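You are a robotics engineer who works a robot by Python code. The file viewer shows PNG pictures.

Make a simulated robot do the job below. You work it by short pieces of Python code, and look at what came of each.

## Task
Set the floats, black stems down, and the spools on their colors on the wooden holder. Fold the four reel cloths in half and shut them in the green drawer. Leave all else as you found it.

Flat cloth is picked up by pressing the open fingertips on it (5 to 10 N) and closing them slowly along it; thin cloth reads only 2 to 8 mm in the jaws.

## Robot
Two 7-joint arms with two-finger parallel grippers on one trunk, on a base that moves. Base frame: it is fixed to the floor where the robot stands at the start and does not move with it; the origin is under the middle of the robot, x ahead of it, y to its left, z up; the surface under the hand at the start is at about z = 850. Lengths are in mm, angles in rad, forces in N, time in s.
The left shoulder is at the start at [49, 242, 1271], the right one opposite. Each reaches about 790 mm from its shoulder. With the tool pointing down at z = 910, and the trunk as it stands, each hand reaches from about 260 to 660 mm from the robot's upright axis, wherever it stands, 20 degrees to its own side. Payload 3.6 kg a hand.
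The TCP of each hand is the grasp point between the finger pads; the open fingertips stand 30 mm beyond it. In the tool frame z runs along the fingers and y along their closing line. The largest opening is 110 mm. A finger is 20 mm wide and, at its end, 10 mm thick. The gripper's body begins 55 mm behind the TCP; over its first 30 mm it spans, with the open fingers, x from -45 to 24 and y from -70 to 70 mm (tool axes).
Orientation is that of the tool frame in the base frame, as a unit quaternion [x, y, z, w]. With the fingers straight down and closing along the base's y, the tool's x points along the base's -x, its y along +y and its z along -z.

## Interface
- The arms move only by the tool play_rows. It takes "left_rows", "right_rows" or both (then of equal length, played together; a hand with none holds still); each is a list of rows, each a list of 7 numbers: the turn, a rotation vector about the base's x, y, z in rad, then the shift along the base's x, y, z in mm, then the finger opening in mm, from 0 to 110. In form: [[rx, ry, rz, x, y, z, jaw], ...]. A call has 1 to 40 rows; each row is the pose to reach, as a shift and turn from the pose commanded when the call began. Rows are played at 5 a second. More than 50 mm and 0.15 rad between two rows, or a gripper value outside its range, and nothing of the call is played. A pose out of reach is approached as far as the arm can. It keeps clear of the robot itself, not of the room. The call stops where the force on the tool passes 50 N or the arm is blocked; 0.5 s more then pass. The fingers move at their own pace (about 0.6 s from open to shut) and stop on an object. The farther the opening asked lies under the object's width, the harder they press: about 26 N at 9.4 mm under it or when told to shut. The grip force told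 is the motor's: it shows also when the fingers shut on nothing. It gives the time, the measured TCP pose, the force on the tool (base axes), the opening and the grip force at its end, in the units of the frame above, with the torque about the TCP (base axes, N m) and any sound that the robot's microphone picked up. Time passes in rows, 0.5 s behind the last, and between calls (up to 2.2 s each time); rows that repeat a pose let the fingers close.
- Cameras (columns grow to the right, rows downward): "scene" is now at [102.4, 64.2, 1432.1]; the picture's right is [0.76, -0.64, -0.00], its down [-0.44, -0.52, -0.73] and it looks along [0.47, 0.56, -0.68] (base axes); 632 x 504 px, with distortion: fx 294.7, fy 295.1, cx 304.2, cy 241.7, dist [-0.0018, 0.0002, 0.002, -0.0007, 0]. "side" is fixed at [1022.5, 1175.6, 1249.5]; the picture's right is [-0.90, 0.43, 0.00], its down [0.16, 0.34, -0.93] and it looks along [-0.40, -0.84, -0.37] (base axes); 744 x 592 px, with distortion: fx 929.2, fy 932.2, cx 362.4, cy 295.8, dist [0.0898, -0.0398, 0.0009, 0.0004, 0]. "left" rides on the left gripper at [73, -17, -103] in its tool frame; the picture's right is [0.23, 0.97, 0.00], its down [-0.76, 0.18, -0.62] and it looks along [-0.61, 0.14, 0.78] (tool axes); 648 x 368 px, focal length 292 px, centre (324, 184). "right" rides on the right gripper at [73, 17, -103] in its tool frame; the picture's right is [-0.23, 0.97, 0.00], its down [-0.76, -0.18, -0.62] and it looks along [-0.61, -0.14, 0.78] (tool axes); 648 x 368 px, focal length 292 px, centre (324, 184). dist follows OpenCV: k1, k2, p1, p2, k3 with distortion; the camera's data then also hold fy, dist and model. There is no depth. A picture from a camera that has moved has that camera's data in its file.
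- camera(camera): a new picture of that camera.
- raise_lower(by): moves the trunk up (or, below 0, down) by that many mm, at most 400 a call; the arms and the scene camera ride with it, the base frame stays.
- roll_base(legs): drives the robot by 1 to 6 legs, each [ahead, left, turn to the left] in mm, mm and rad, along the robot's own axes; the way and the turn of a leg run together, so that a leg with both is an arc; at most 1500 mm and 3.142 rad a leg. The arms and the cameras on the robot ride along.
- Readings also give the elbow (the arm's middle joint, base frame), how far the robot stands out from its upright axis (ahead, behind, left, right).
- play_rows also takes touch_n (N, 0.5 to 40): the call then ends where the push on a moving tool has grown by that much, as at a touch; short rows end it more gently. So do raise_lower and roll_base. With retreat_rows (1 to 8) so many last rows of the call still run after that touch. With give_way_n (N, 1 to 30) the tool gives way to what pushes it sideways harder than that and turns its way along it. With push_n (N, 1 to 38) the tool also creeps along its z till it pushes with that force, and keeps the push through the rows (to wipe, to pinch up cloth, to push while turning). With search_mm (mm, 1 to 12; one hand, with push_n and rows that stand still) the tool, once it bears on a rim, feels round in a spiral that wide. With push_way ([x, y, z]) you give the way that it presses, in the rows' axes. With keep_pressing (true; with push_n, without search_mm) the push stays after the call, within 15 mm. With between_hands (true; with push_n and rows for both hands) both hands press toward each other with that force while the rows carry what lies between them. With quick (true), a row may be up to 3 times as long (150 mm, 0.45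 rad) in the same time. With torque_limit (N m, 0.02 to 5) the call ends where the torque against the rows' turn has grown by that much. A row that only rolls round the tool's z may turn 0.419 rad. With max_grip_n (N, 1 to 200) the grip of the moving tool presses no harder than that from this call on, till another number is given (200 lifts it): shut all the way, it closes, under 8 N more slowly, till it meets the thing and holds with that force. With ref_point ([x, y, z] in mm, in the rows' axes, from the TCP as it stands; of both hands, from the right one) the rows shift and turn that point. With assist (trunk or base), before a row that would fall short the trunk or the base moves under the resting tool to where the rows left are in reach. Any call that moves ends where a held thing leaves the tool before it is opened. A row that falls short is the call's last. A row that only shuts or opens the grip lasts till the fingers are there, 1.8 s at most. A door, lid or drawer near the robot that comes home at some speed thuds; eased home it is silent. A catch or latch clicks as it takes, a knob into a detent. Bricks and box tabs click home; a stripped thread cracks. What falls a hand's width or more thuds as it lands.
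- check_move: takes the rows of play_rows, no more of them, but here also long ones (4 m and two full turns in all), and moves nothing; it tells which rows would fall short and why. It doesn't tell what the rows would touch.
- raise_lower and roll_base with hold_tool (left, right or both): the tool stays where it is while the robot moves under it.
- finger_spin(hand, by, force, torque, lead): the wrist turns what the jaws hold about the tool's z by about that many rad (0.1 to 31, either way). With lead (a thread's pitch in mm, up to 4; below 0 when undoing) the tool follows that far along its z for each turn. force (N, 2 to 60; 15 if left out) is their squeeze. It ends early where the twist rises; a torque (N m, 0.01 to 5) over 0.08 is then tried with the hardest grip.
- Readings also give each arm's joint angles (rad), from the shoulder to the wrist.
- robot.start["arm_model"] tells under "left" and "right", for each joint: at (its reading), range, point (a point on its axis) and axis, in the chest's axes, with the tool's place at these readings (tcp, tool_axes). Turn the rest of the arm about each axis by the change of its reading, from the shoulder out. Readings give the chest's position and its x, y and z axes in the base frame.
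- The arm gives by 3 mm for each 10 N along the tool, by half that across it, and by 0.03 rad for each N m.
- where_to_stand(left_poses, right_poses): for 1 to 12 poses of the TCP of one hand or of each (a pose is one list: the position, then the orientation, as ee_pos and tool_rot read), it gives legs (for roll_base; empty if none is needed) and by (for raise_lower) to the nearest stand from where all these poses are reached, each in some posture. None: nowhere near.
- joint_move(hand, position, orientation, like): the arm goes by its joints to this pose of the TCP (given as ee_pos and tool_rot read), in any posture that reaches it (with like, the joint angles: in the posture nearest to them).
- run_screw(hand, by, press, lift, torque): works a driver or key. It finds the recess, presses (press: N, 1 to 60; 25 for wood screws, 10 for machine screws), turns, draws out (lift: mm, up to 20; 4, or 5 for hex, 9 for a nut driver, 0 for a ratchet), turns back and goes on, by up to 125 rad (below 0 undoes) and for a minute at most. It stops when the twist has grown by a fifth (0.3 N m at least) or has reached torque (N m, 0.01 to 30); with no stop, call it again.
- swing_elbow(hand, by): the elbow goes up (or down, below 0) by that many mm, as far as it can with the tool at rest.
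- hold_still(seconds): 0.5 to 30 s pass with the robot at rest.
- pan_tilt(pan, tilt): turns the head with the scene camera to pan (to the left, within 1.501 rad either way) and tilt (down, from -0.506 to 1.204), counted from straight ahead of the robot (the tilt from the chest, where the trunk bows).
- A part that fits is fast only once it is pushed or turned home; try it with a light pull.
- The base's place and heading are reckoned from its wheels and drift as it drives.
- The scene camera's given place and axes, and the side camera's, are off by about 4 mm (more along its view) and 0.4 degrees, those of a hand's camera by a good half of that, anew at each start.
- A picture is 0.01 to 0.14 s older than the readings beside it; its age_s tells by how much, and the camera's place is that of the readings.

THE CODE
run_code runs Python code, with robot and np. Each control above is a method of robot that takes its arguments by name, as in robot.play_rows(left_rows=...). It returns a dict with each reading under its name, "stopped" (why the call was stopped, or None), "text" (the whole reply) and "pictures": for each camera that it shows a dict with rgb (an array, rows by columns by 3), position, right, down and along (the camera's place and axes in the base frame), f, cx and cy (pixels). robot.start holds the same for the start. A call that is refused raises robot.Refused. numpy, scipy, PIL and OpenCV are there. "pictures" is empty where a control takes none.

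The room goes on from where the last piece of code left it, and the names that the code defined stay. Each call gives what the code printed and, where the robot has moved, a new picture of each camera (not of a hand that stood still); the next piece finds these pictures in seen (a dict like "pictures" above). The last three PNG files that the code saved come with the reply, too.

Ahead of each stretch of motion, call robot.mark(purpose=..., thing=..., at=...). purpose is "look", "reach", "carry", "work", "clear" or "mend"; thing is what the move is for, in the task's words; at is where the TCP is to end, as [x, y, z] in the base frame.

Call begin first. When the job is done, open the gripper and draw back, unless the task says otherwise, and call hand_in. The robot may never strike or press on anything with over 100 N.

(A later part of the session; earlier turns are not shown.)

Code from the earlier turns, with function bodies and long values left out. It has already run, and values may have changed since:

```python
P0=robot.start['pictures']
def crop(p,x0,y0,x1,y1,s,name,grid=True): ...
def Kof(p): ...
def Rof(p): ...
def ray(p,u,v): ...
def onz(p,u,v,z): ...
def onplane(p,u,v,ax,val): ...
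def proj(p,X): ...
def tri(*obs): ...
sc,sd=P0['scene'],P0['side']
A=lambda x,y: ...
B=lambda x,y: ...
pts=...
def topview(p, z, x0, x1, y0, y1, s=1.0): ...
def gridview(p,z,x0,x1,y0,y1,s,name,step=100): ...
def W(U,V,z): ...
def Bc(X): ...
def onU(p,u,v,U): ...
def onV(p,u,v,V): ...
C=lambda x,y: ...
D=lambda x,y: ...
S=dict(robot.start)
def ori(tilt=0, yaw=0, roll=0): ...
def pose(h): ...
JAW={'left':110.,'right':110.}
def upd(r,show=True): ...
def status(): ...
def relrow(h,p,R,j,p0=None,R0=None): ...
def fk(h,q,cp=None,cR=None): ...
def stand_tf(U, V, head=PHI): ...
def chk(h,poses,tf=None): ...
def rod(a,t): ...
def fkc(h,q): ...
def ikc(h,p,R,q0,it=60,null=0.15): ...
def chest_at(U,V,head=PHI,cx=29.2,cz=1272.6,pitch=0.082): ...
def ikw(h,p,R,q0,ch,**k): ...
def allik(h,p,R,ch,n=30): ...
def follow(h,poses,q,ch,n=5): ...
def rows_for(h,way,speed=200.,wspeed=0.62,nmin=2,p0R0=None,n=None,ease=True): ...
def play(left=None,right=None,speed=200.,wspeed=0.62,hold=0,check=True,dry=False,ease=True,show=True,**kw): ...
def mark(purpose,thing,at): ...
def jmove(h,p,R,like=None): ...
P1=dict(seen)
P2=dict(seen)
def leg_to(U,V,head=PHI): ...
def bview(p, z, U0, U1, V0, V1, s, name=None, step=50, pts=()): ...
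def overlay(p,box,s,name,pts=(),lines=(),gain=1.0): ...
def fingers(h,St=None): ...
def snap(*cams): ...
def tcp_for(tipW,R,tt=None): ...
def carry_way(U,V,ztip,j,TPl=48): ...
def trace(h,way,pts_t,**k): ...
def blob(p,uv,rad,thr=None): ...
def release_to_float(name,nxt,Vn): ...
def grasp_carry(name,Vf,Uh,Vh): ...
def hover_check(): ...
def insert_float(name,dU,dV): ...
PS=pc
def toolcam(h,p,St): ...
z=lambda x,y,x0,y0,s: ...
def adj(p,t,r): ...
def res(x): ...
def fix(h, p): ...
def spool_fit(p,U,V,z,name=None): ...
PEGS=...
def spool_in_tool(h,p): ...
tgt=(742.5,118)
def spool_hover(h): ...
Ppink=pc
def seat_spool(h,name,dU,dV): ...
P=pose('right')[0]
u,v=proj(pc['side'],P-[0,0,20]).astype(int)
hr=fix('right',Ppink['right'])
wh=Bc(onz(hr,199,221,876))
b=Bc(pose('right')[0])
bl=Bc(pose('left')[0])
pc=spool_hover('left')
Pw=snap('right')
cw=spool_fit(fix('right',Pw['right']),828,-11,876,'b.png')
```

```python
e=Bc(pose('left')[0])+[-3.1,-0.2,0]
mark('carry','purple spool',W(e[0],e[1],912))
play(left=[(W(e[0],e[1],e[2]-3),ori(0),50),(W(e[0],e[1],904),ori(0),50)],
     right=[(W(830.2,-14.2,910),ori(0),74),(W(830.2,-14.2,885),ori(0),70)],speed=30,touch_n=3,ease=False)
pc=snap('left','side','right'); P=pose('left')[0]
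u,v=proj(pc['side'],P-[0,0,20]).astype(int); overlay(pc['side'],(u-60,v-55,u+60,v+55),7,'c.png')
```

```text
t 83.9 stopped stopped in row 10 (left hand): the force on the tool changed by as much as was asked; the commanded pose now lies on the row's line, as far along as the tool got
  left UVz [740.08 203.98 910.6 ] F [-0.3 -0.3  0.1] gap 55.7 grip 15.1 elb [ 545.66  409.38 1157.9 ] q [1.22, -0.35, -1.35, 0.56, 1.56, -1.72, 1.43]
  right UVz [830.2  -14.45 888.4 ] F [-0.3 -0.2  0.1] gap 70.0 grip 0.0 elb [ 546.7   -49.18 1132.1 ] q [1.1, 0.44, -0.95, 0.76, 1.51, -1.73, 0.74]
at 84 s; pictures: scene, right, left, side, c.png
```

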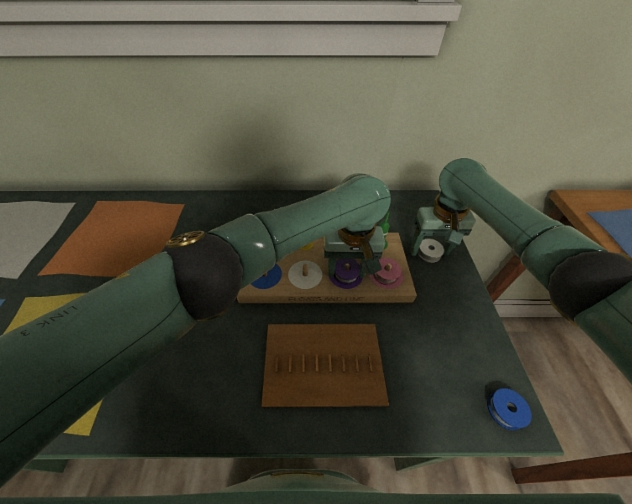

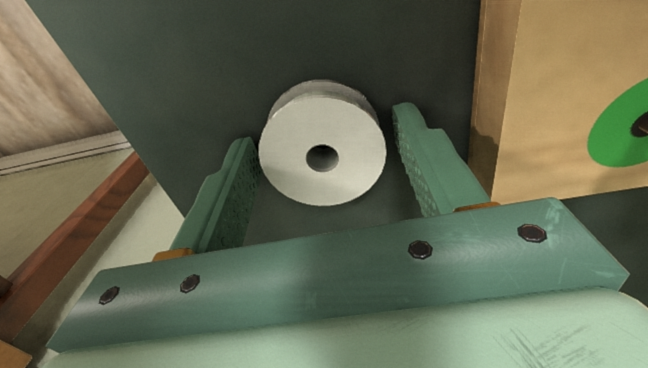

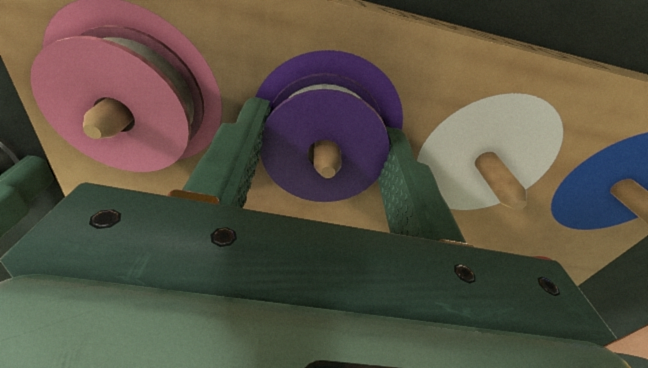

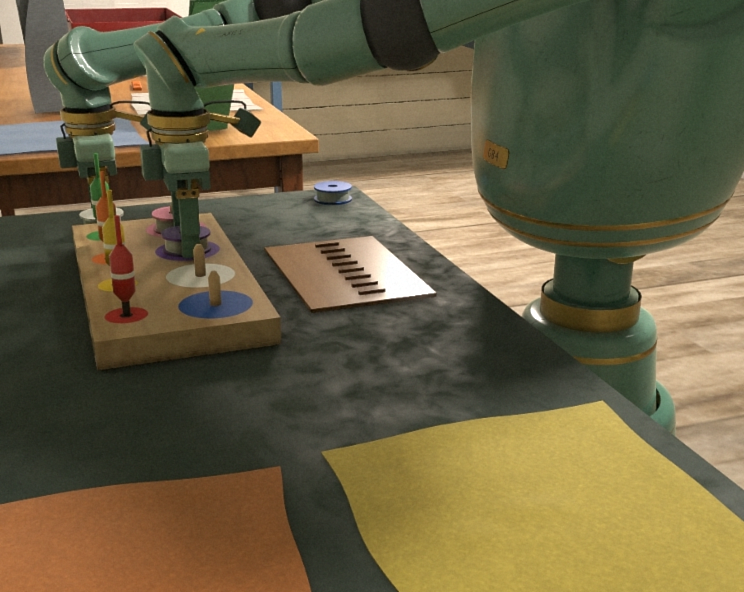

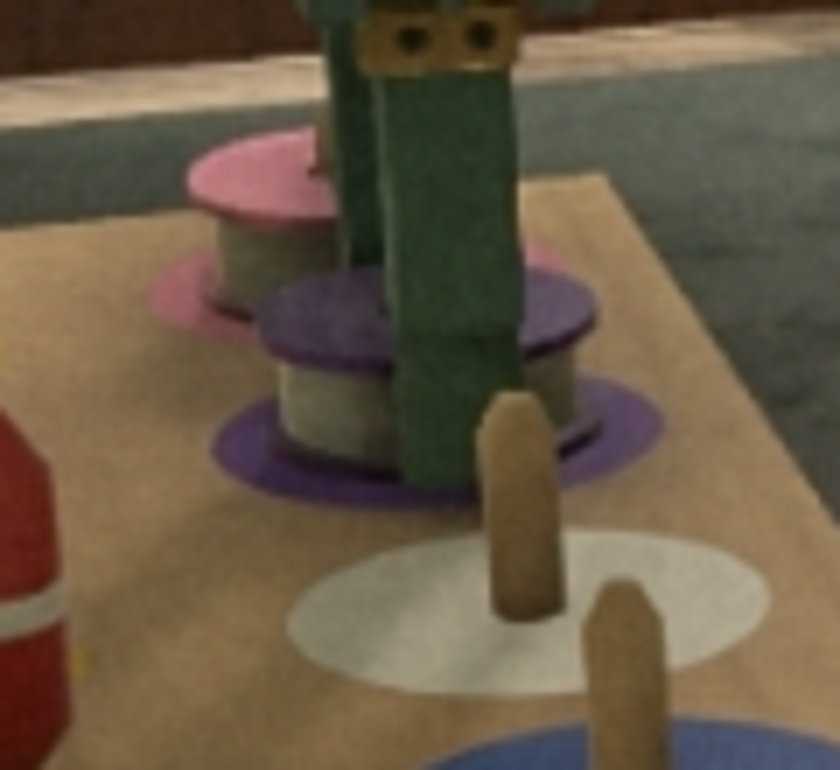

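```python
b=Bc(pose('right')[0]); bl=Bc(pose('left')[0])
mark('reach','white spool',pose('right')[0])
upd(robot.play_rows(right_rows=[[0,0,0,0,0,0,50]],left_rows=[[0,0,0,0,0,0,68]])); JAW.update(right=50,left=68)
mark('carry','white spool',W(744,294,958))
play(left=[(W(bl[0]-2,bl[1],958),ori(0),68),(W(680,380,1000),ori(0),68),(W(570,600,1010),ori(0),60)],
     right=[(W(b[0]-6,b[1],925),ori(0),50),(W(750,20,968),ori(0),50),(W(735,180,972),ori(0),50),(W(744,294,958),ori(0),50)])
pc=spool_hover('right')
```

```text
t 84.5 stopped None
  left UVz [740.01 204.57 910.5 ] F [-0.1 -0.1 -0.1] gap 67.8 grip 0.1 elb [ 545.14  411.33 1156.9 ] q [1.22, -0.35, -1.35, 0.57, 1.56, -1.72, 1.44]
  right UVz [830.41 -14.53 888.6 ] F [ 0.1 -0.3  0.8] gap 56.3 grip 16.5 elb [ 547.51  -49.19 1132.2 ] q [1.1, 0.44, -0.95, 0.76, 1.51, -1.73, 0.74]
t 88.0 stopped None
  left UVz [ 569.49  599.84 1010.5 ] F [0.  0.1 0.2] gap 61.9 grip 0.1 elb [ 394.22  830.4  1208.  ] q [1.05, 1.24, -1.17, 2.31, 1.94, -1.91, 1.64]
  right UVz [743.25 294.57 958.2 ] F [-0.8 -0.2 -0.3] gap 56.3 grip 16.6 elb [ 570.45   61.9  1134.  ] q [1.17, 0.09, -1.2, 1.22, 1.71, -2.06, 1.72]
in hand [-2.09  1.35 57.08]
at 88 s; pictures: scene, right, left, side, a.png, c.png
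```

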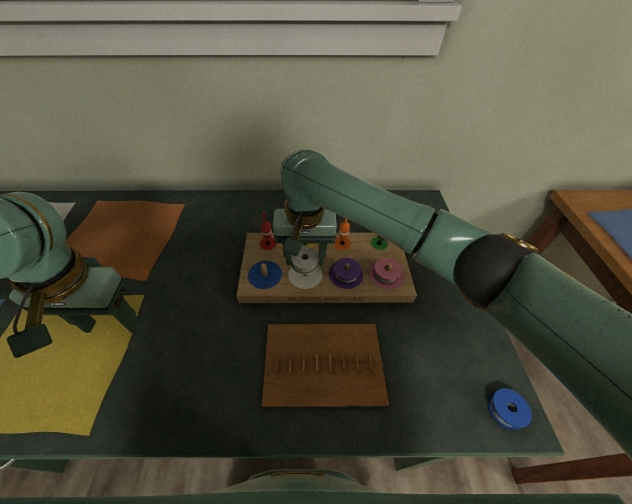

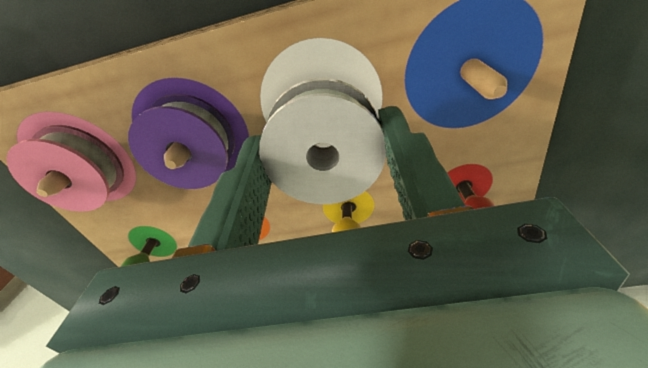

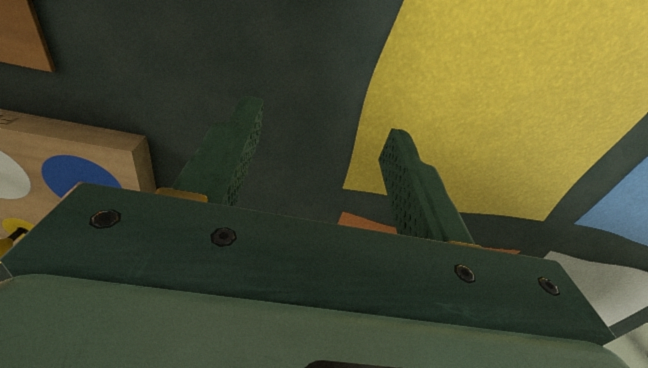

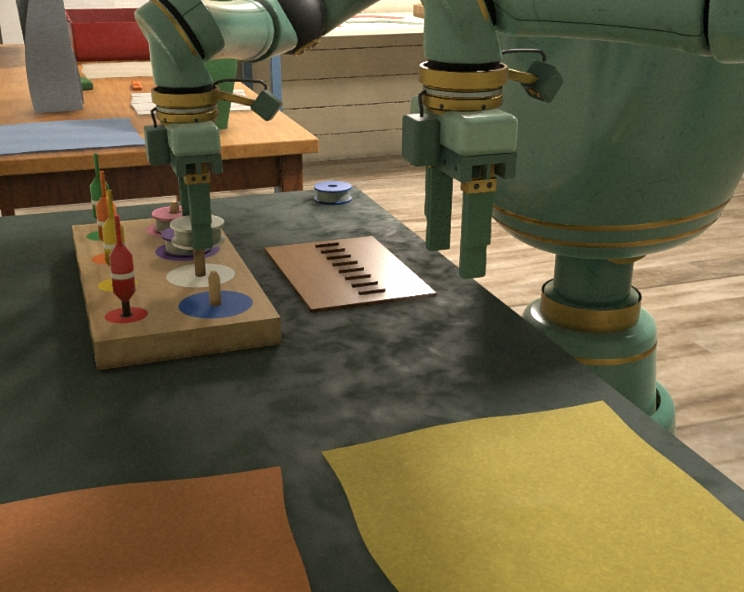

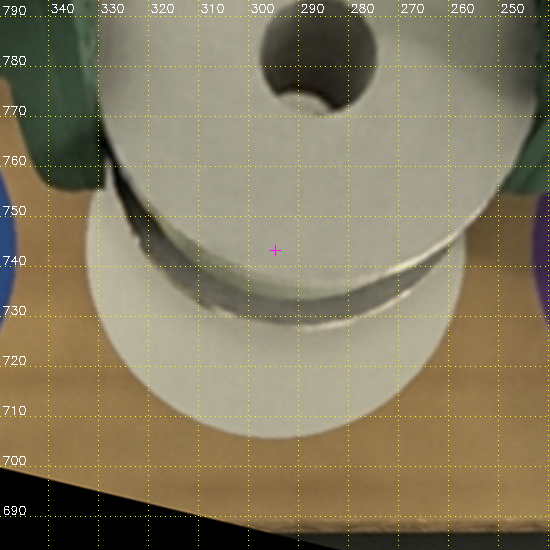

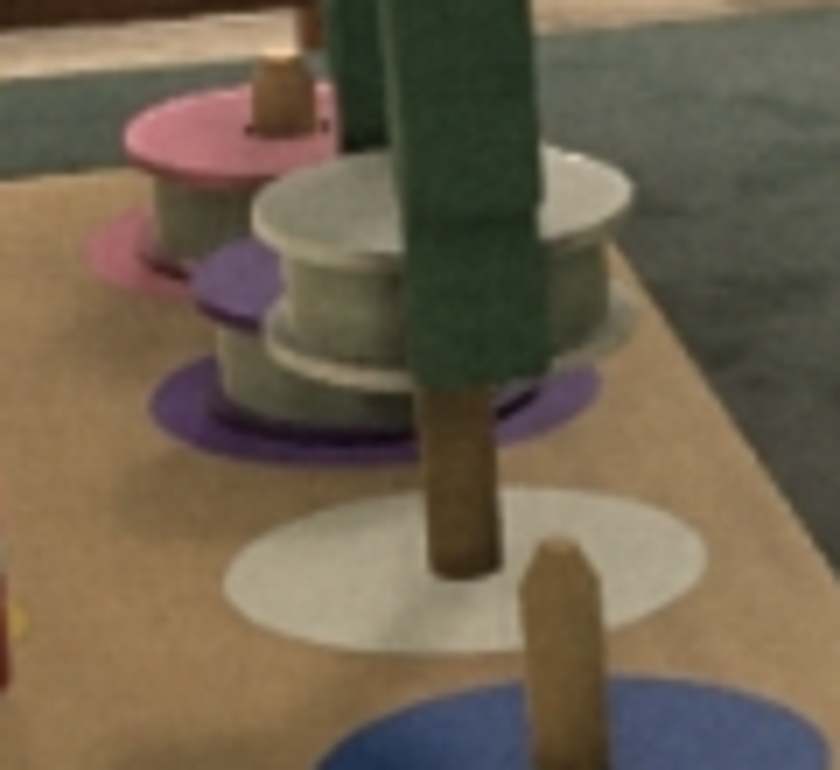

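```python
b=seat_spool('right','white',0.3,-0.8)
if b[2]<921:
    mark('clear','white spool',W(b[0],b[1],960))
    upd(robot.play_rows(right_rows=[[0,0,0,0,0,0,68]]),False); JAW['right']=68
    mark('reach','blue spool',W(481,-49,925))
    play(right=[(W(b[0]-2,b[1],958),ori(0),68),(W(650,180,975),ori(0),72),(W(500,-25,955),ori(0),78),(W(481,-49,925),ori(0),78)])
    Pb=snap('right'); cb=spool_fit(fix('right',Pb['right']),481,-49,876,'b.png'); print('blue',cb)
```

```text
t 90.5 stopped stopped in row 9 (right hand): the force on the tool changed by as much as was asked; the commanded pose now lies on the row's line, as far along as the tool got
  left UVz [ 570.01  599.7  1010.  ] F [-0.2 -0.1  0. ] gap 61.9 grip 0.1 elb [ 395.12  830.49 1208.1 ] q [1.06, 1.24, -1.17, 2.3, 1.94, -1.91, 1.64]
  right UVz [743.86 293.63 918.  ] F [-0.6 -0.1 -0.4] gap 56.3 grip 16.6 elb [ 561.13   68.01 1117.  ] q [1.11, 0.07, -1.21, 1.14, 1.59, -1.95, 1.6]
t 94.6 stopped None
  left UVz [ 569.94  599.39 1010.2 ] F [-0.1 -0.1 -0.1] gap 61.9 grip 0.0 elb [ 395.12  830.49 1208.1 ] q [1.06, 1.24, -1.17, 2.3, 1.94, -1.91, 1.64]
  right UVz [480.25 -49.58 925.2 ] F [-0.4  0.1  0. ] gap 77.3 grip 0.0 elb [ 316.43 -250.68 1243.  ] q [0.57, 1.54, -1.16, 2.41, 1.41, -1.38, 1.38]
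blue [482.45 -49.83  57.68]
at 95 s; pictures: scene, right, side, b.png
```

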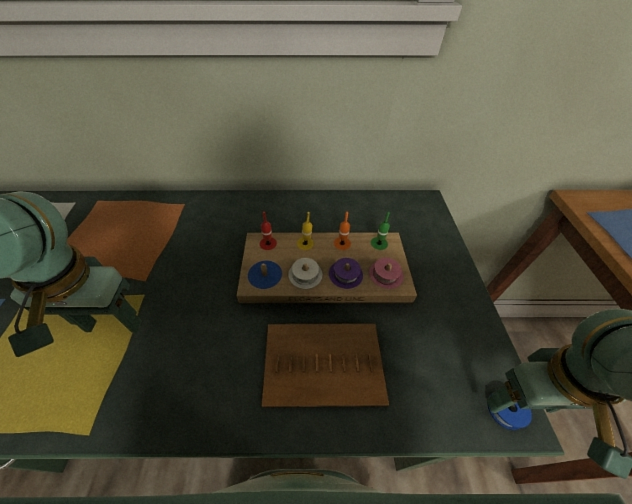

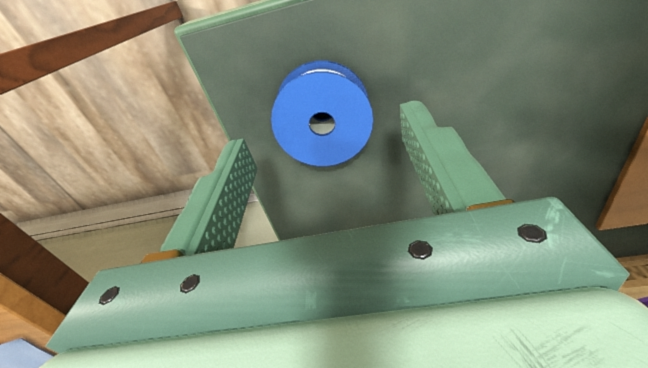

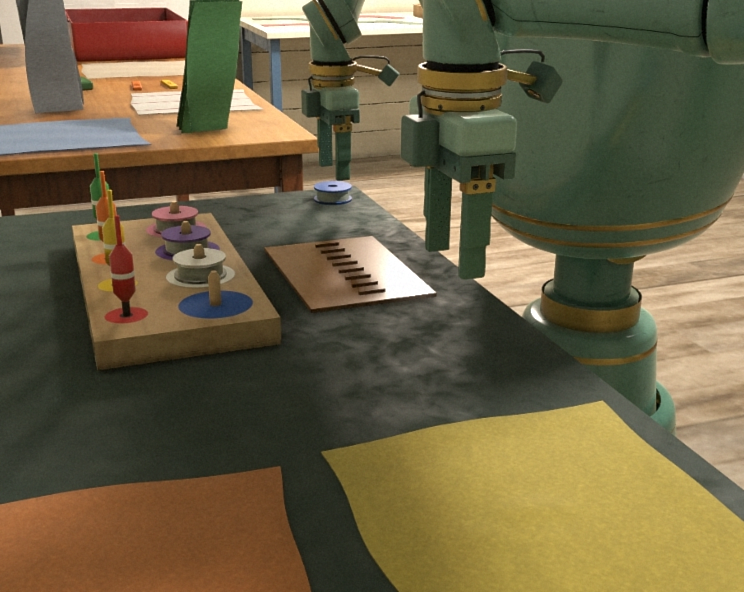

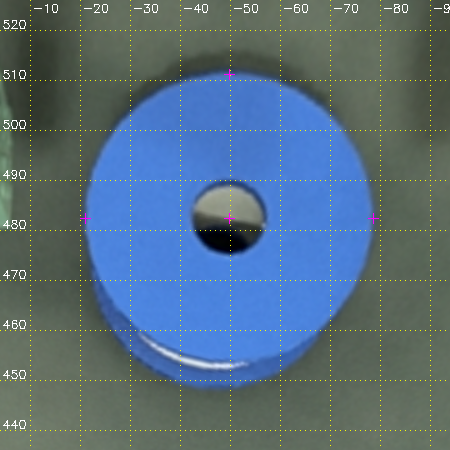

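```python
mark('reach','blue spool',W(483,-50,884))
play(right=[(W(483,-50,908),ori(0),73),(W(483,-50,884),ori(0),70)],speed=60,touch_n=4,ease=False)
if not S['stopped']:
    upd(robot.play_rows(right_rows=[[0,0,0,0,0,0,50]])); JAW['right']=50
    mark('carry','blue spool',W(743.5,383.5,958))
    play(right=[(W(490,-42,925),ori(0),50),(W(610,170,972),ori(0),50),(W(720,355,972),ori(0),50),(W(743.5,383.5,958),ori(0),50)])
    pc=spool_hover('right')
```

```text
t 96.8 stopped None
  left UVz [ 569.83  599.48 1010.2 ] F [-0.1 -0.1 -0.1] gap 61.9 grip 0.1 elb [ 395.12  830.49 1208.1 ] q [1.06, 1.24, -1.17, 2.3, 1.94, -1.91, 1.64]
  right UVz [483.47 -49.63 884.4 ] F [-0.5  0.3  0. ] gap 71.4 grip 0.1 elb [ 326.17 -246.89 1217.1 ] q [0.51, 1.45, -1.2, 2.31, 1.29, -1.32, 1.36]
t 97.7 stopped None
  left UVz [ 569.93  599.49 1010.2 ] F [-0.1 -0.2 -0.1] gap 61.9 grip 0.1 elb [ 395.12  830.49 1208.1 ] q [1.06, 1.24, -1.17, 2.3, 1.94, -1.91, 1.64]
  right UVz [483.17 -49.66 884.  ] F [-0.1  0.3  0.9] gap 57.1 grip 15.8 elb [ 326.05 -246.7  1215.9 ] q [0.51, 1.45, -1.2, 2.31, 1.29, -1.32, 1.36]
t 101.9 stopped None
  left UVz [ 570.12  599.61 1010.1 ] F [-0.2 -0.2  0. ] gap 61.9 grip 0.0 elb [ 395.12  830.49 1208.1 ] q [1.05, 1.24, -1.17, 2.3, 1.94, -1.91, 1.64]
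  right UVz [744.47 382.84 957.2 ] F [-0.7  0.2 -0.3] gap 57.1 grip 15.3 elb [ 562.51  155.69 1153.9 ] q [1.22, -0.22, -1.2, 0.85, 1.59, -1.96, 1.62]
in hand [-1.78  1.16 57.57]
at 102 s; pictures: scene, right, side, a.png, c.png
```

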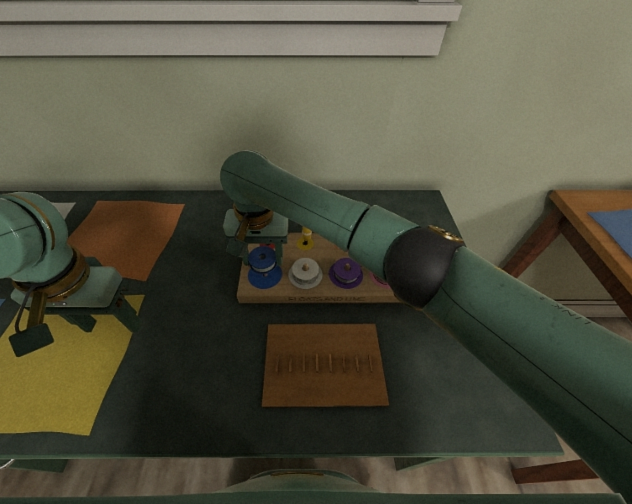

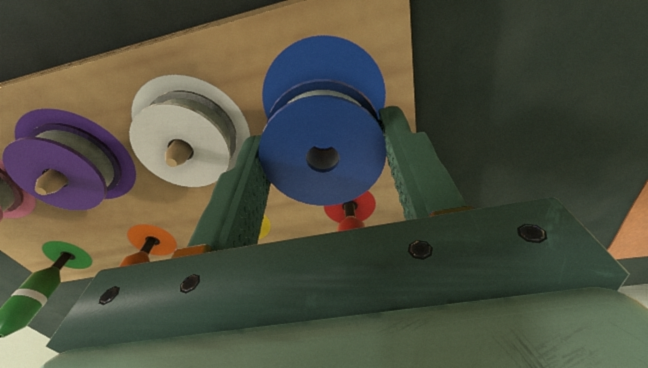

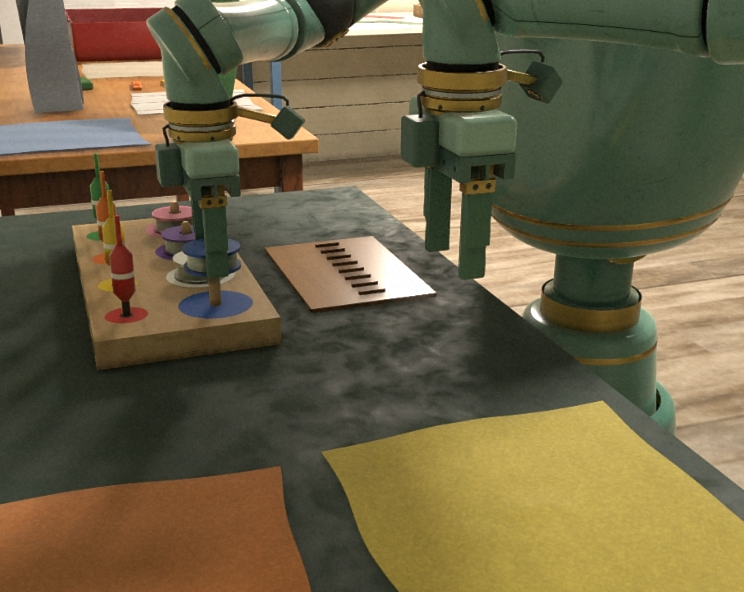

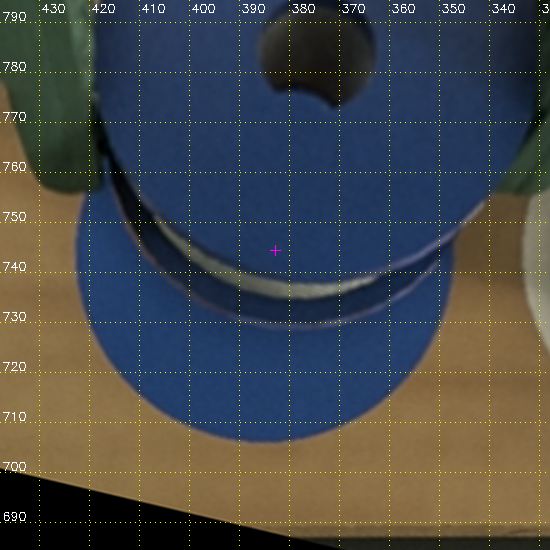

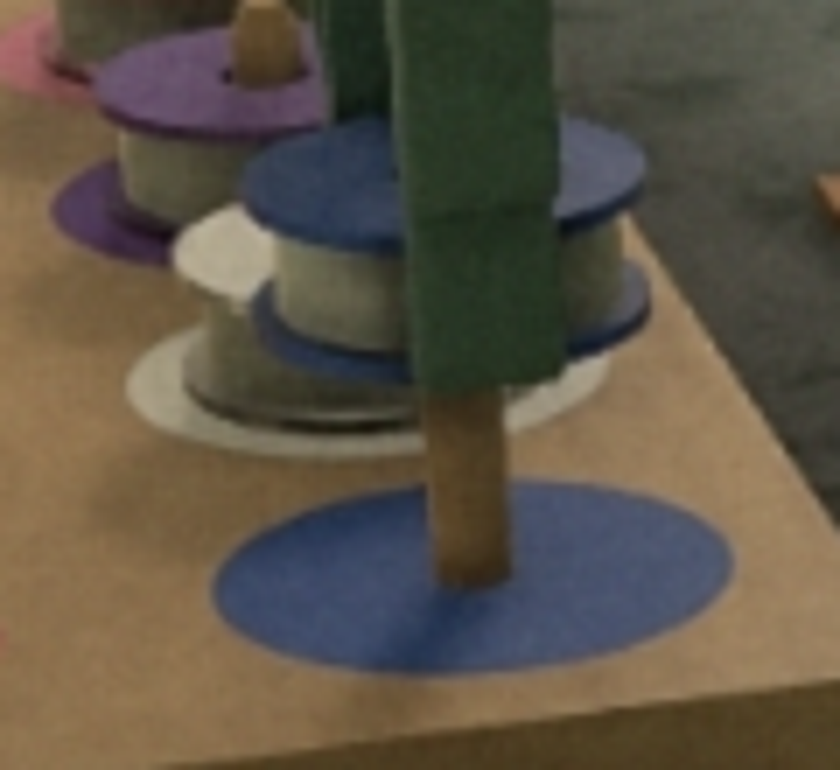

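```python
b=seat_spool('right','blue',-0.5,1.1)
if b[2]<921:
    mark('clear','blue spool',W(b[0],b[1],960))
    upd(robot.play_rows(right_rows=[[0,0,0,0,0,0,68]]),False); JAW['right']=68
Pc=snap('scene','left','side')
bview(fix('left',Pc['left']),849,400,1080,560,1300,1.2,'a.png')
bview(sc,853,380,1100,560,1320,1.2,'b.png')
bview(sd,853,380,1100,560,1000,1.2,'c.png')
```

```text
t 104.4 stopped stopped in row 9 (right hand): the force on the tool changed by as much as was asked; the commanded pose now lies on the row's line, as far along as the tool got
  left UVz [ 569.82  599.58 1010.2 ] F [ 0.  -0.2  0.1] gap 61.9 grip 0.1 elb [ 395.12  830.49 1208.1 ] q [1.06, 1.24, -1.17, 2.3, 1.94, -1.91, 1.64]
  right UVz [744.11 384.31 916.9 ] F [-0.4  0.  -0.5] gap 57.1 grip 15.7 elb [ 552.39  171.68 1144.  ] q [1.18, -0.27, -1.22, 0.7, 1.49, -1.82, 1.49]
at 105 s; pictures: scene, right, side, a.png, b.png, c.png
```

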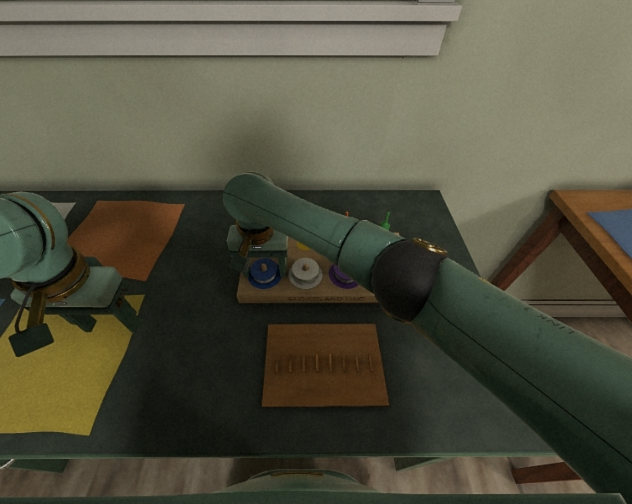

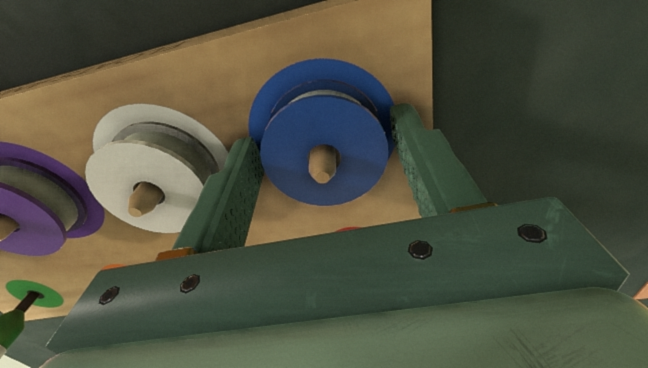

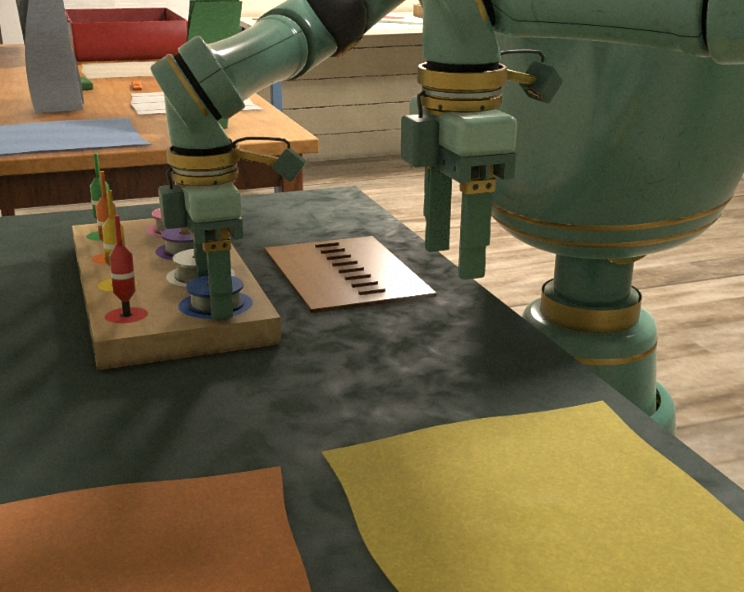

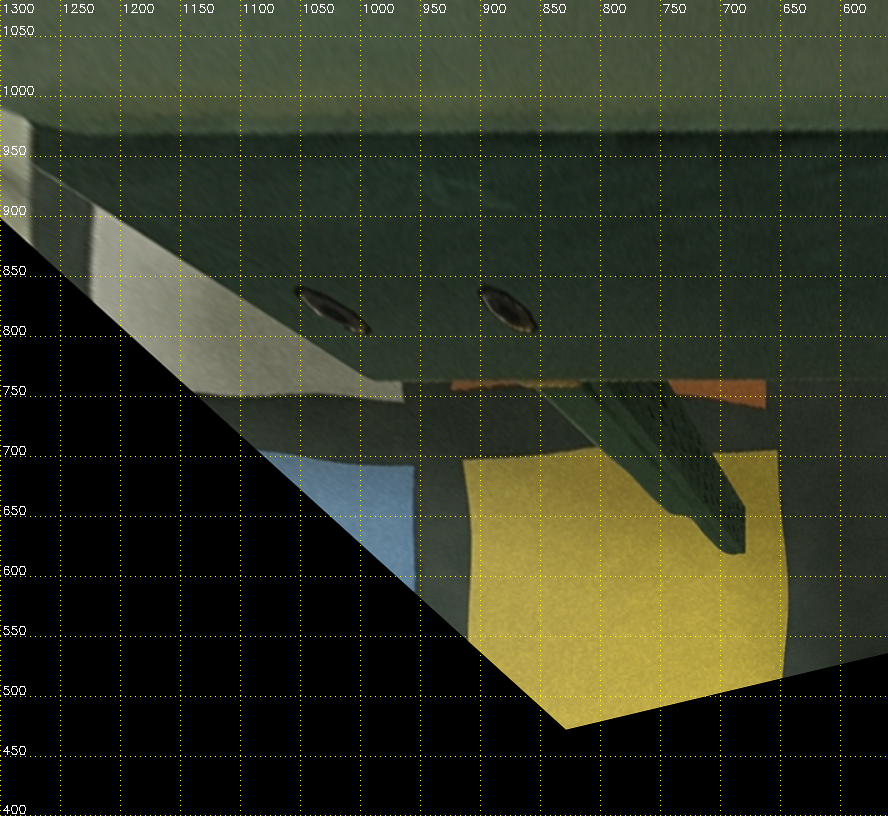

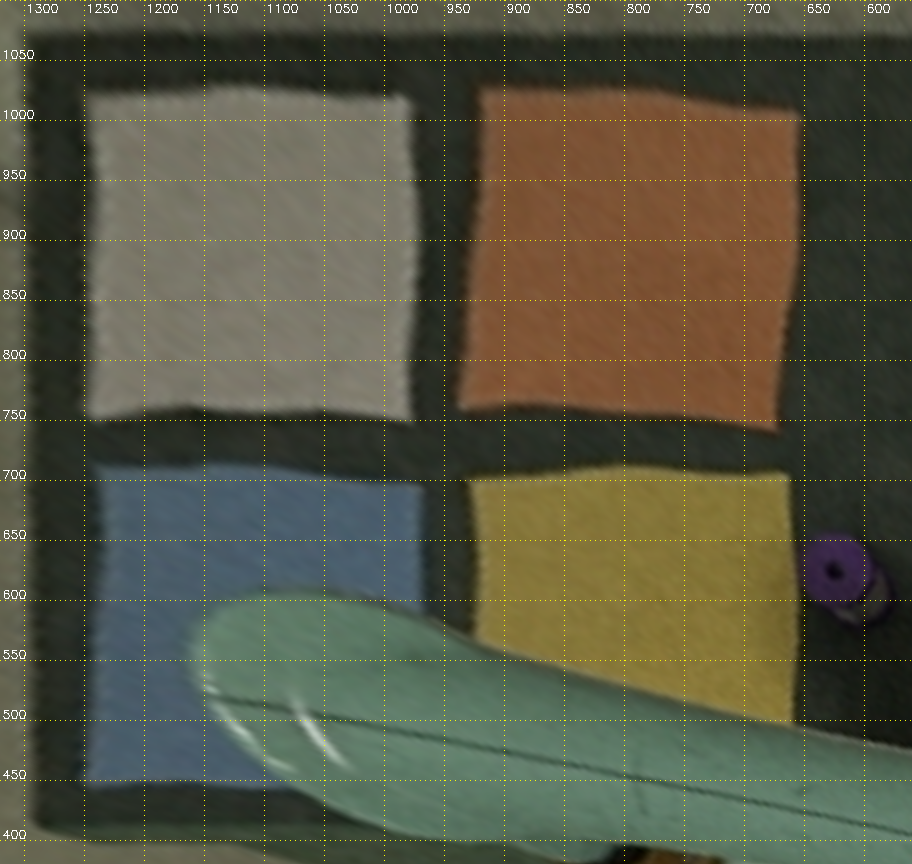

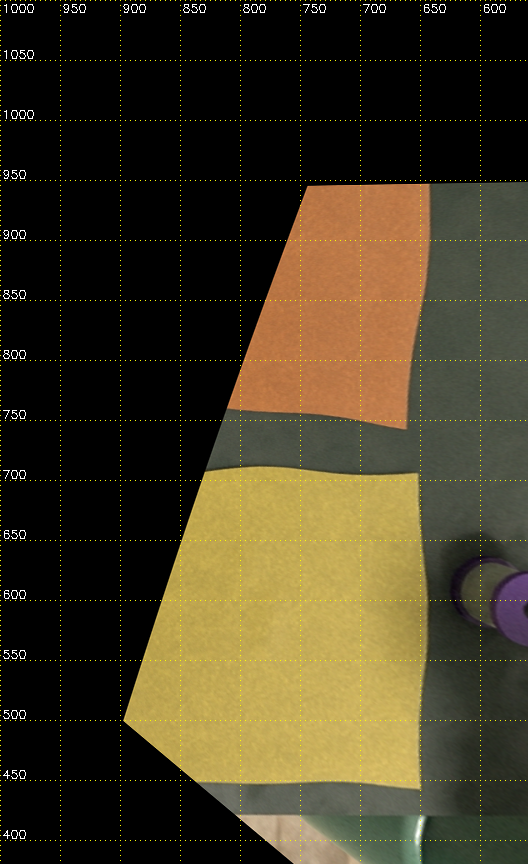

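```python
crop(P2['left'],400,90,648,300,4.5,'a.png')
overlay(P2['scene'],(150,150,330,310),6,'b.png',gain=1.7)
print('wall foot',Bc(onz(P2['scene'],160,279,0)),Bc(onz(P2['scene'],232,249,0)))
for zz in (1100,1000,900,800):
  for d in (700,750,800,850,900):
    pass
for d in(660,720,780,840,900):
    t=chk('left',[(W(235+d,300+150,882),ori(0))]); print(d,t[:260])
```

```text
wall foot [   4.67 1561.09    0.  ] [ 486.65 1557.77    0.  ]
660 left hand would fall short: row 1 (row 1: the arm is stretched; short by 47.0 mm and 0.0 rad; the last pose is in reach with the trunk moved by -200.0 mm; with assist the robot looks for a place from which the rows are in reach)
720 left hand would fall short: row 1 (row 1: the arm is stretched; short by 105.0 mm and 0.0 rad; the last pose is in reach with the trunk moved by -250.0 mm; with assist the robot looks for a place from which the rows are in reach)
780 left hand would fall short: row 1 (row 1: the arm is stretched; short by 163.0 mm and 0.0 rad; no clear posture reaches the last pose from here; it does with the base 100.0 mm ahead and 0.0 to the left and the trunk moved by -300.0; with assist the robot looks
840 left hand would fall short: row 1 (row 1: the arm is stretched; short by 221.0 mm and 0.0 rad; no clear posture reaches the last pose from here; it does with the base 200.0 mm ahead and 0.0 to the left and the trunk moved by -150.0; with assist the robot looks
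900 left hand would fall short: row 1 (row 1: the arm is stretched; short by 279.0 mm and 0.0 rad; no clear posture reaches the last pose from here; it does with the base 200.0 mm ahead and 0.0 to the left and the trunk moved by -300.0; with assist the robot looks
at 105 s; pictures: scene, side, a.png, b.png
```

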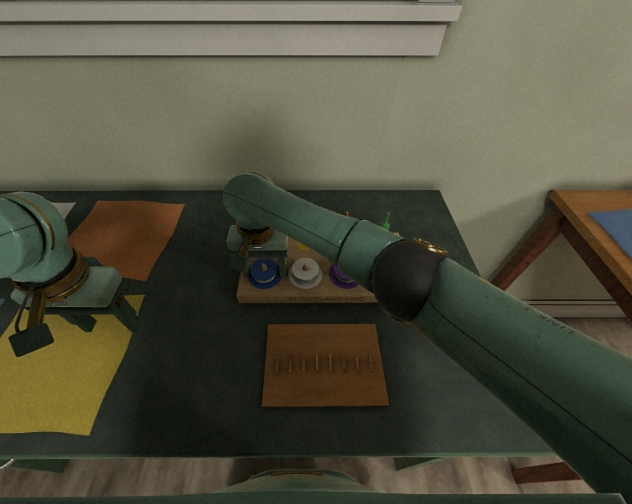

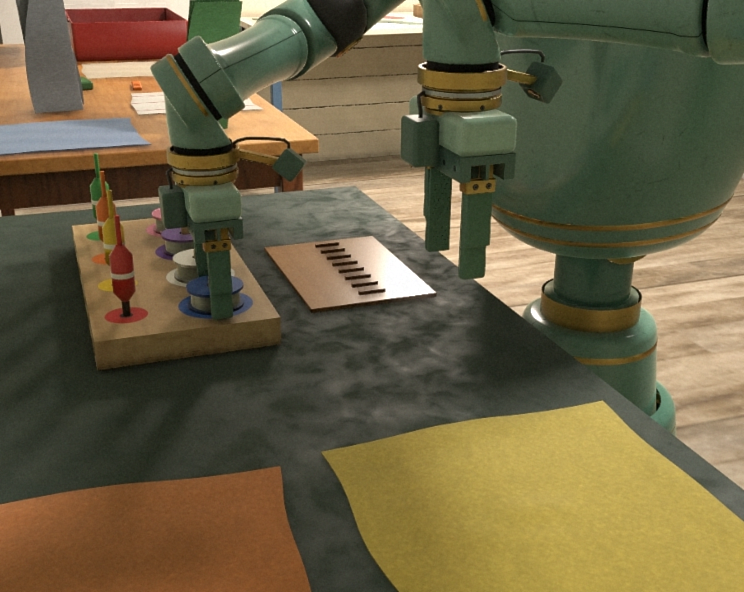

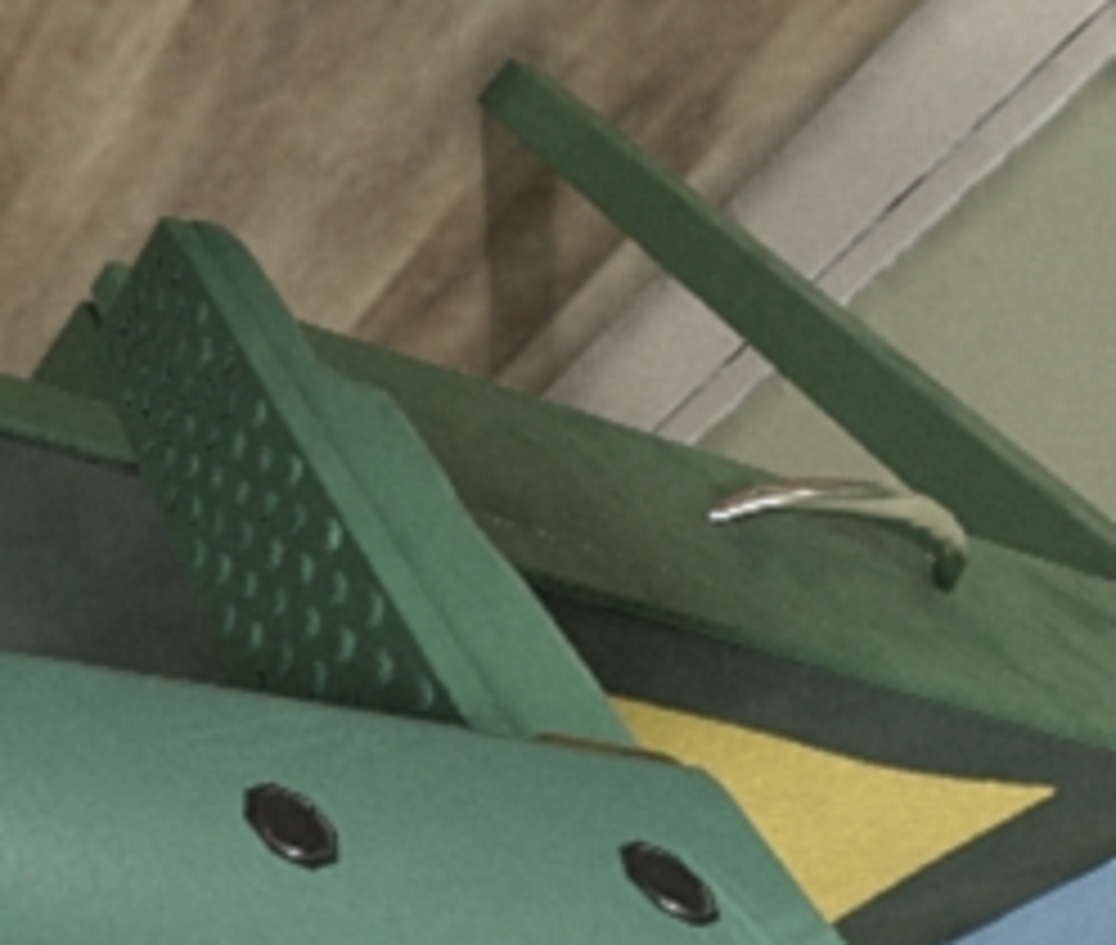

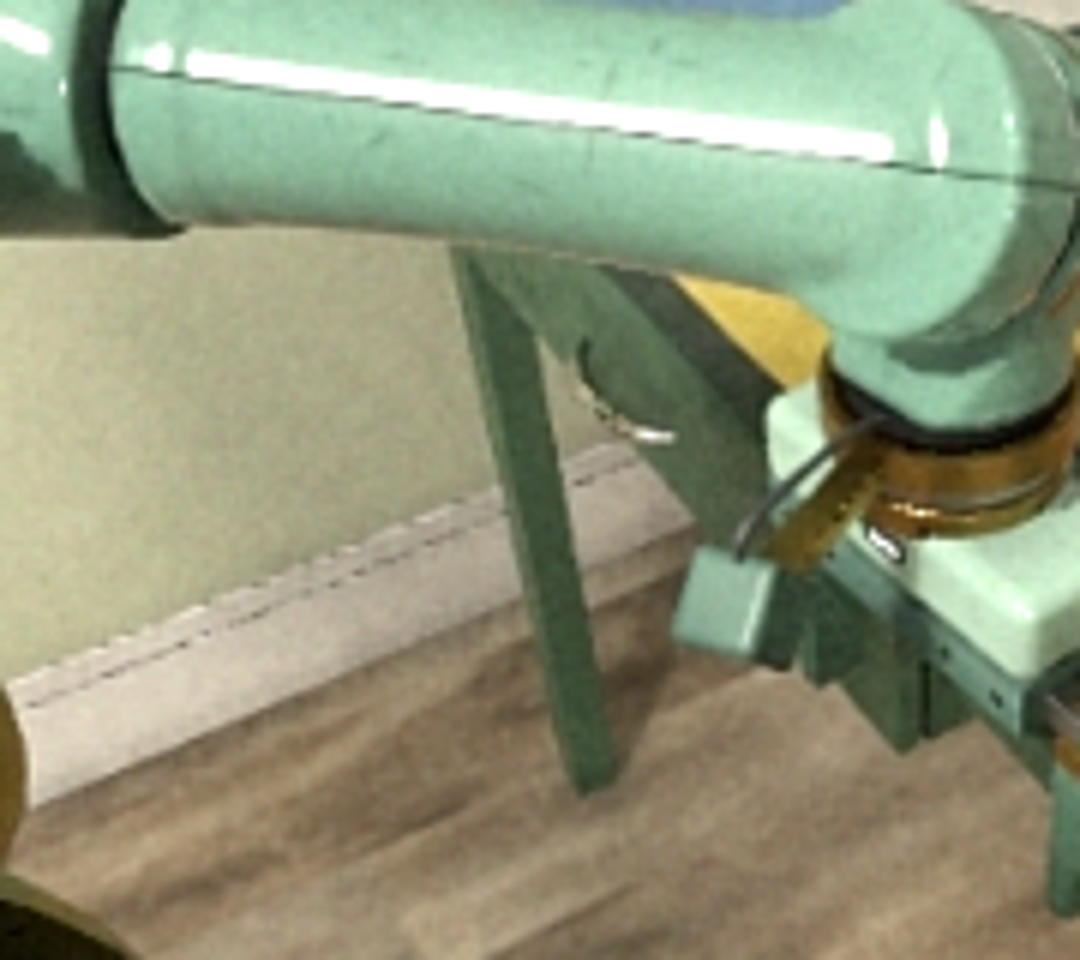

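```python
l2=fix('left',P2['left']); l0=fix('left',P0['left']); s2=P2['scene']
a=lambda x,y:(l2,)+z(x,y,400,90,4.5); b_=lambda x,y:(s2,)+z(x,y,150,150,6); c_=lambda x,y:(l0,)+z(x,y,320,60,3.5)
for n,o in dict(hR=(a(712,518),b_(672,437)),hL=(a(945,585),b_(585,342),c_(848,608)),corner=(a(110,262),b_(905,752),c_(108,327)),foot=(a(513,61),b_(585,795),c_(590,157))).items():
    X,e=tri(*o); print(n,Bc(X),e)
print('far bottom corner',Bc(onU(*b_(565,362),410)))
# reach with other trunk heights
x0,y0,th=S['robot x, y, heading']
for d,tilt in[(620,0),(660,0),(700,0),(740,0),(760,0),(780,0),(760,45),(820,45),(860,45),(900,45)]:
    r=robot.where_to_stand(left_poses=[[float(t) for t in list(W(235+d,301+115,882))+list(ori(tilt,0 if tilt else 90).as_quat())]])
    print(d,tilt,r.get('legs'),r.get('by'))
```

```text
hR [465.01 940.56 668.88] [0.7, 0.7]
hL [433.46 981.34 730.32] [3.3, 6.1, 7.5]
corner [413.18 573.38 728.37] [3.9, 4.9, 2.5]
foot [ 400.84 1082.31  181.22] [6.3, 4.6, 1.8]
far bottom corner [410.   967.65 738.81]
620 0 [] -300.0
660 0 [[75.0, 0.0, 0.0], [0.0, 0.0, -0.262]] -100.0
700 0 [[75.0, 0.0, 0.0], [0.0, 0.0, -0.524]] -100.0
740 0 [[75.0, -75.0, 0.0], [0.0, 0.0, -0.524]] -100.0
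760 0 [[75.0, 0.0, 0.0], [0.0, 0.0, -1.047]] -100.0
780 0 [[75.0, 0.0, 0.0], [0.0, 0.0, -1.047]] -100.0
760 45 [] -300.0
820 45 [[75.0, 0.0, 0.0], [0.0, 0.0, -0.524]] -100.0
860 45 [[75.0, -75.0, 0.0], [0.0, 0.0, -0.524]] -100.0
900 45 [[75.0, 0.0, 0.0], [0.0, 0.0, -1.047]] -100.0
at 105 s; pictures: scene, side
```

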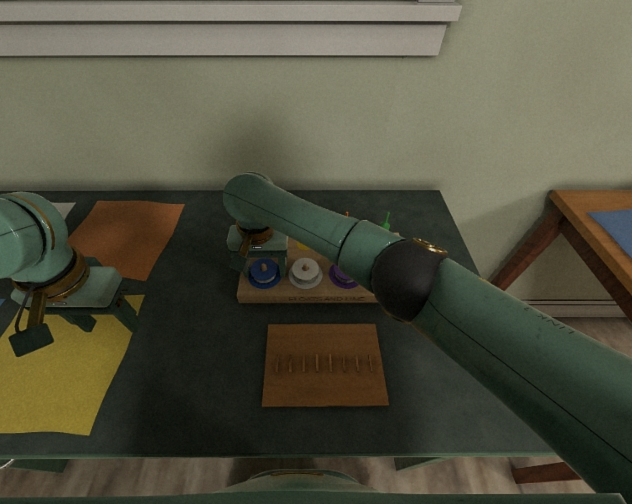

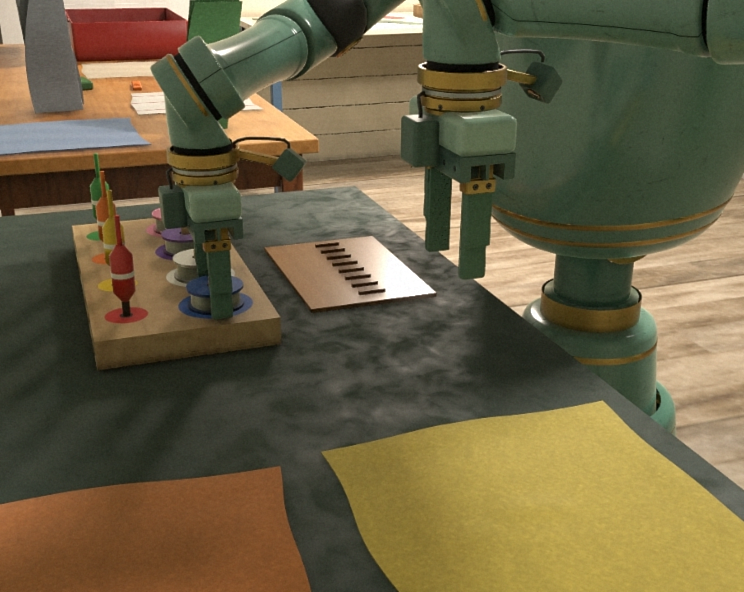

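```python
bview(fix('right',P1['right']),0,-700,600,-800,1700,0.45,'a.png',step=200)
ch=chest_at(-70,781,cx=60,cz=1122,pitch=0.16)
for h,sg in(('left',1),('right',-1)):
    q0=S[h+'_joint angles']
    for yaw in(90,-90):
        ps=[(W(400,781+sg*115,1000),ori(0,0)),(W(574,781+sg*115,882),ori(0,yaw)),(W(574,781+sg*115,1010),ori(0,yaw)),(W(370,781+sg*115,1000),ori(0,yaw)),(W(370,781+sg*115,860),ori(0,yaw)),(W(215,781+sg*115,775),ori(0,yaw))]
        ms,qs=follow(h,ps,q0,ch); print(h,yaw,'camera side',Bc(ori(0,yaw).apply([1,0,0])).round(),[float(m) for m in ms],qs[1],qs[-1])
```

```text
left 90 camera side [-0. -1.  0.] [0.47, 0.29, 0.21, 0.01, -4.0, -203.0] [ 1.69  0.13 -1.69  0.74  2.18 -1.75  2.72] [ 2.43 -0.4  -2.57  2.39  2.77  0.29  2.36]
left -90 camera side [-0.  1.  0.] [0.47, 0.51, 0.5, 0.45, 0.58, 0.17] [ 1.52  0.11 -1.21  0.74  1.84 -2.01 -0.33] [ 1.21  0.63 -1.69  2.35  1.58 -1.91  0.78]
right 90 camera side [-0. -1.  0.] [0.47, 0.51, 0.5, 0.46, 0.58, 0.17] [ 1.52  0.11 -1.21  0.74  1.84 -2.01 -0.33] [ 1.21  0.63 -1.69  2.35  1.58 -1.91  0.79]
right -90 camera side [-0.  1.  0.] [0.47, 0.29, 0.21, 0.01, -4.0, -202.0] [ 1.69  0.13 -1.7   0.74  2.18 -1.75  2.72] [ 2.43 -0.4  -2.57  2.39  2.77  0.29  2.36]
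at 105 s; pictures: a.png
```

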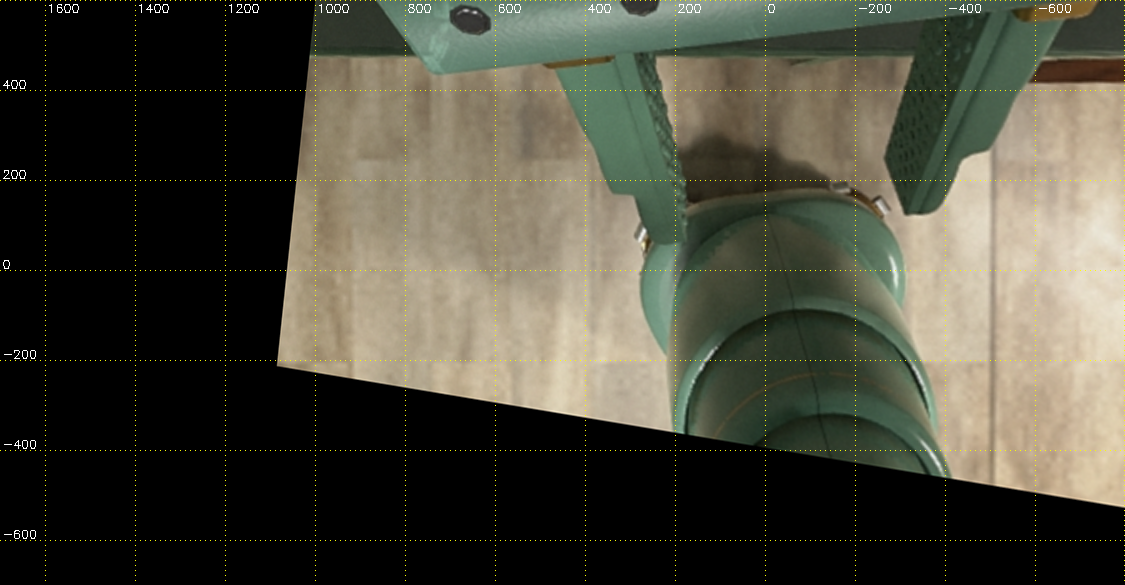

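```python
b=Bc(pose('right')[0])
mark('clear','blue spool',W(635,110,1110))
r=play(right=[(W(b[0]-2,b[1],962),ori(0),68),(W(690,280,1050),ori(0,35),60),(W(635,110,1110),ori(0,90),55)],
     left=[(W(565,551,1080),ori(20,-90),45)])
if r is not None:
    mark('reach','green drawer',W(260,850,930))
    upd(robot.roll_base(legs=[leg_to(-70,600)]),False); print(S['stopped'],S['robot x, y, heading'])
    upd(robot.raise_lower(by=-150)); print(S['chest position'],S['chest axes'],S['stands out'],Bc(S['chest position']))
    mark('look','green drawer',pose('left')[0])
    upd(robot.pan_tilt(pan=0.3,tilt=0.7),False)
```

```text
15 rows; check: left hand would fall short: row 10, 11, 12, 13, 14, 15 (row 10: joint 4 at its end (1 is at the shoulder); short by 4.0 mm and 0.052 rad; the last pose is in reach with the trunk moved by 100.0 mm; with assist the robot looks for a place from which the rows are in reach)
at 105 s; pictures: scene, side
```

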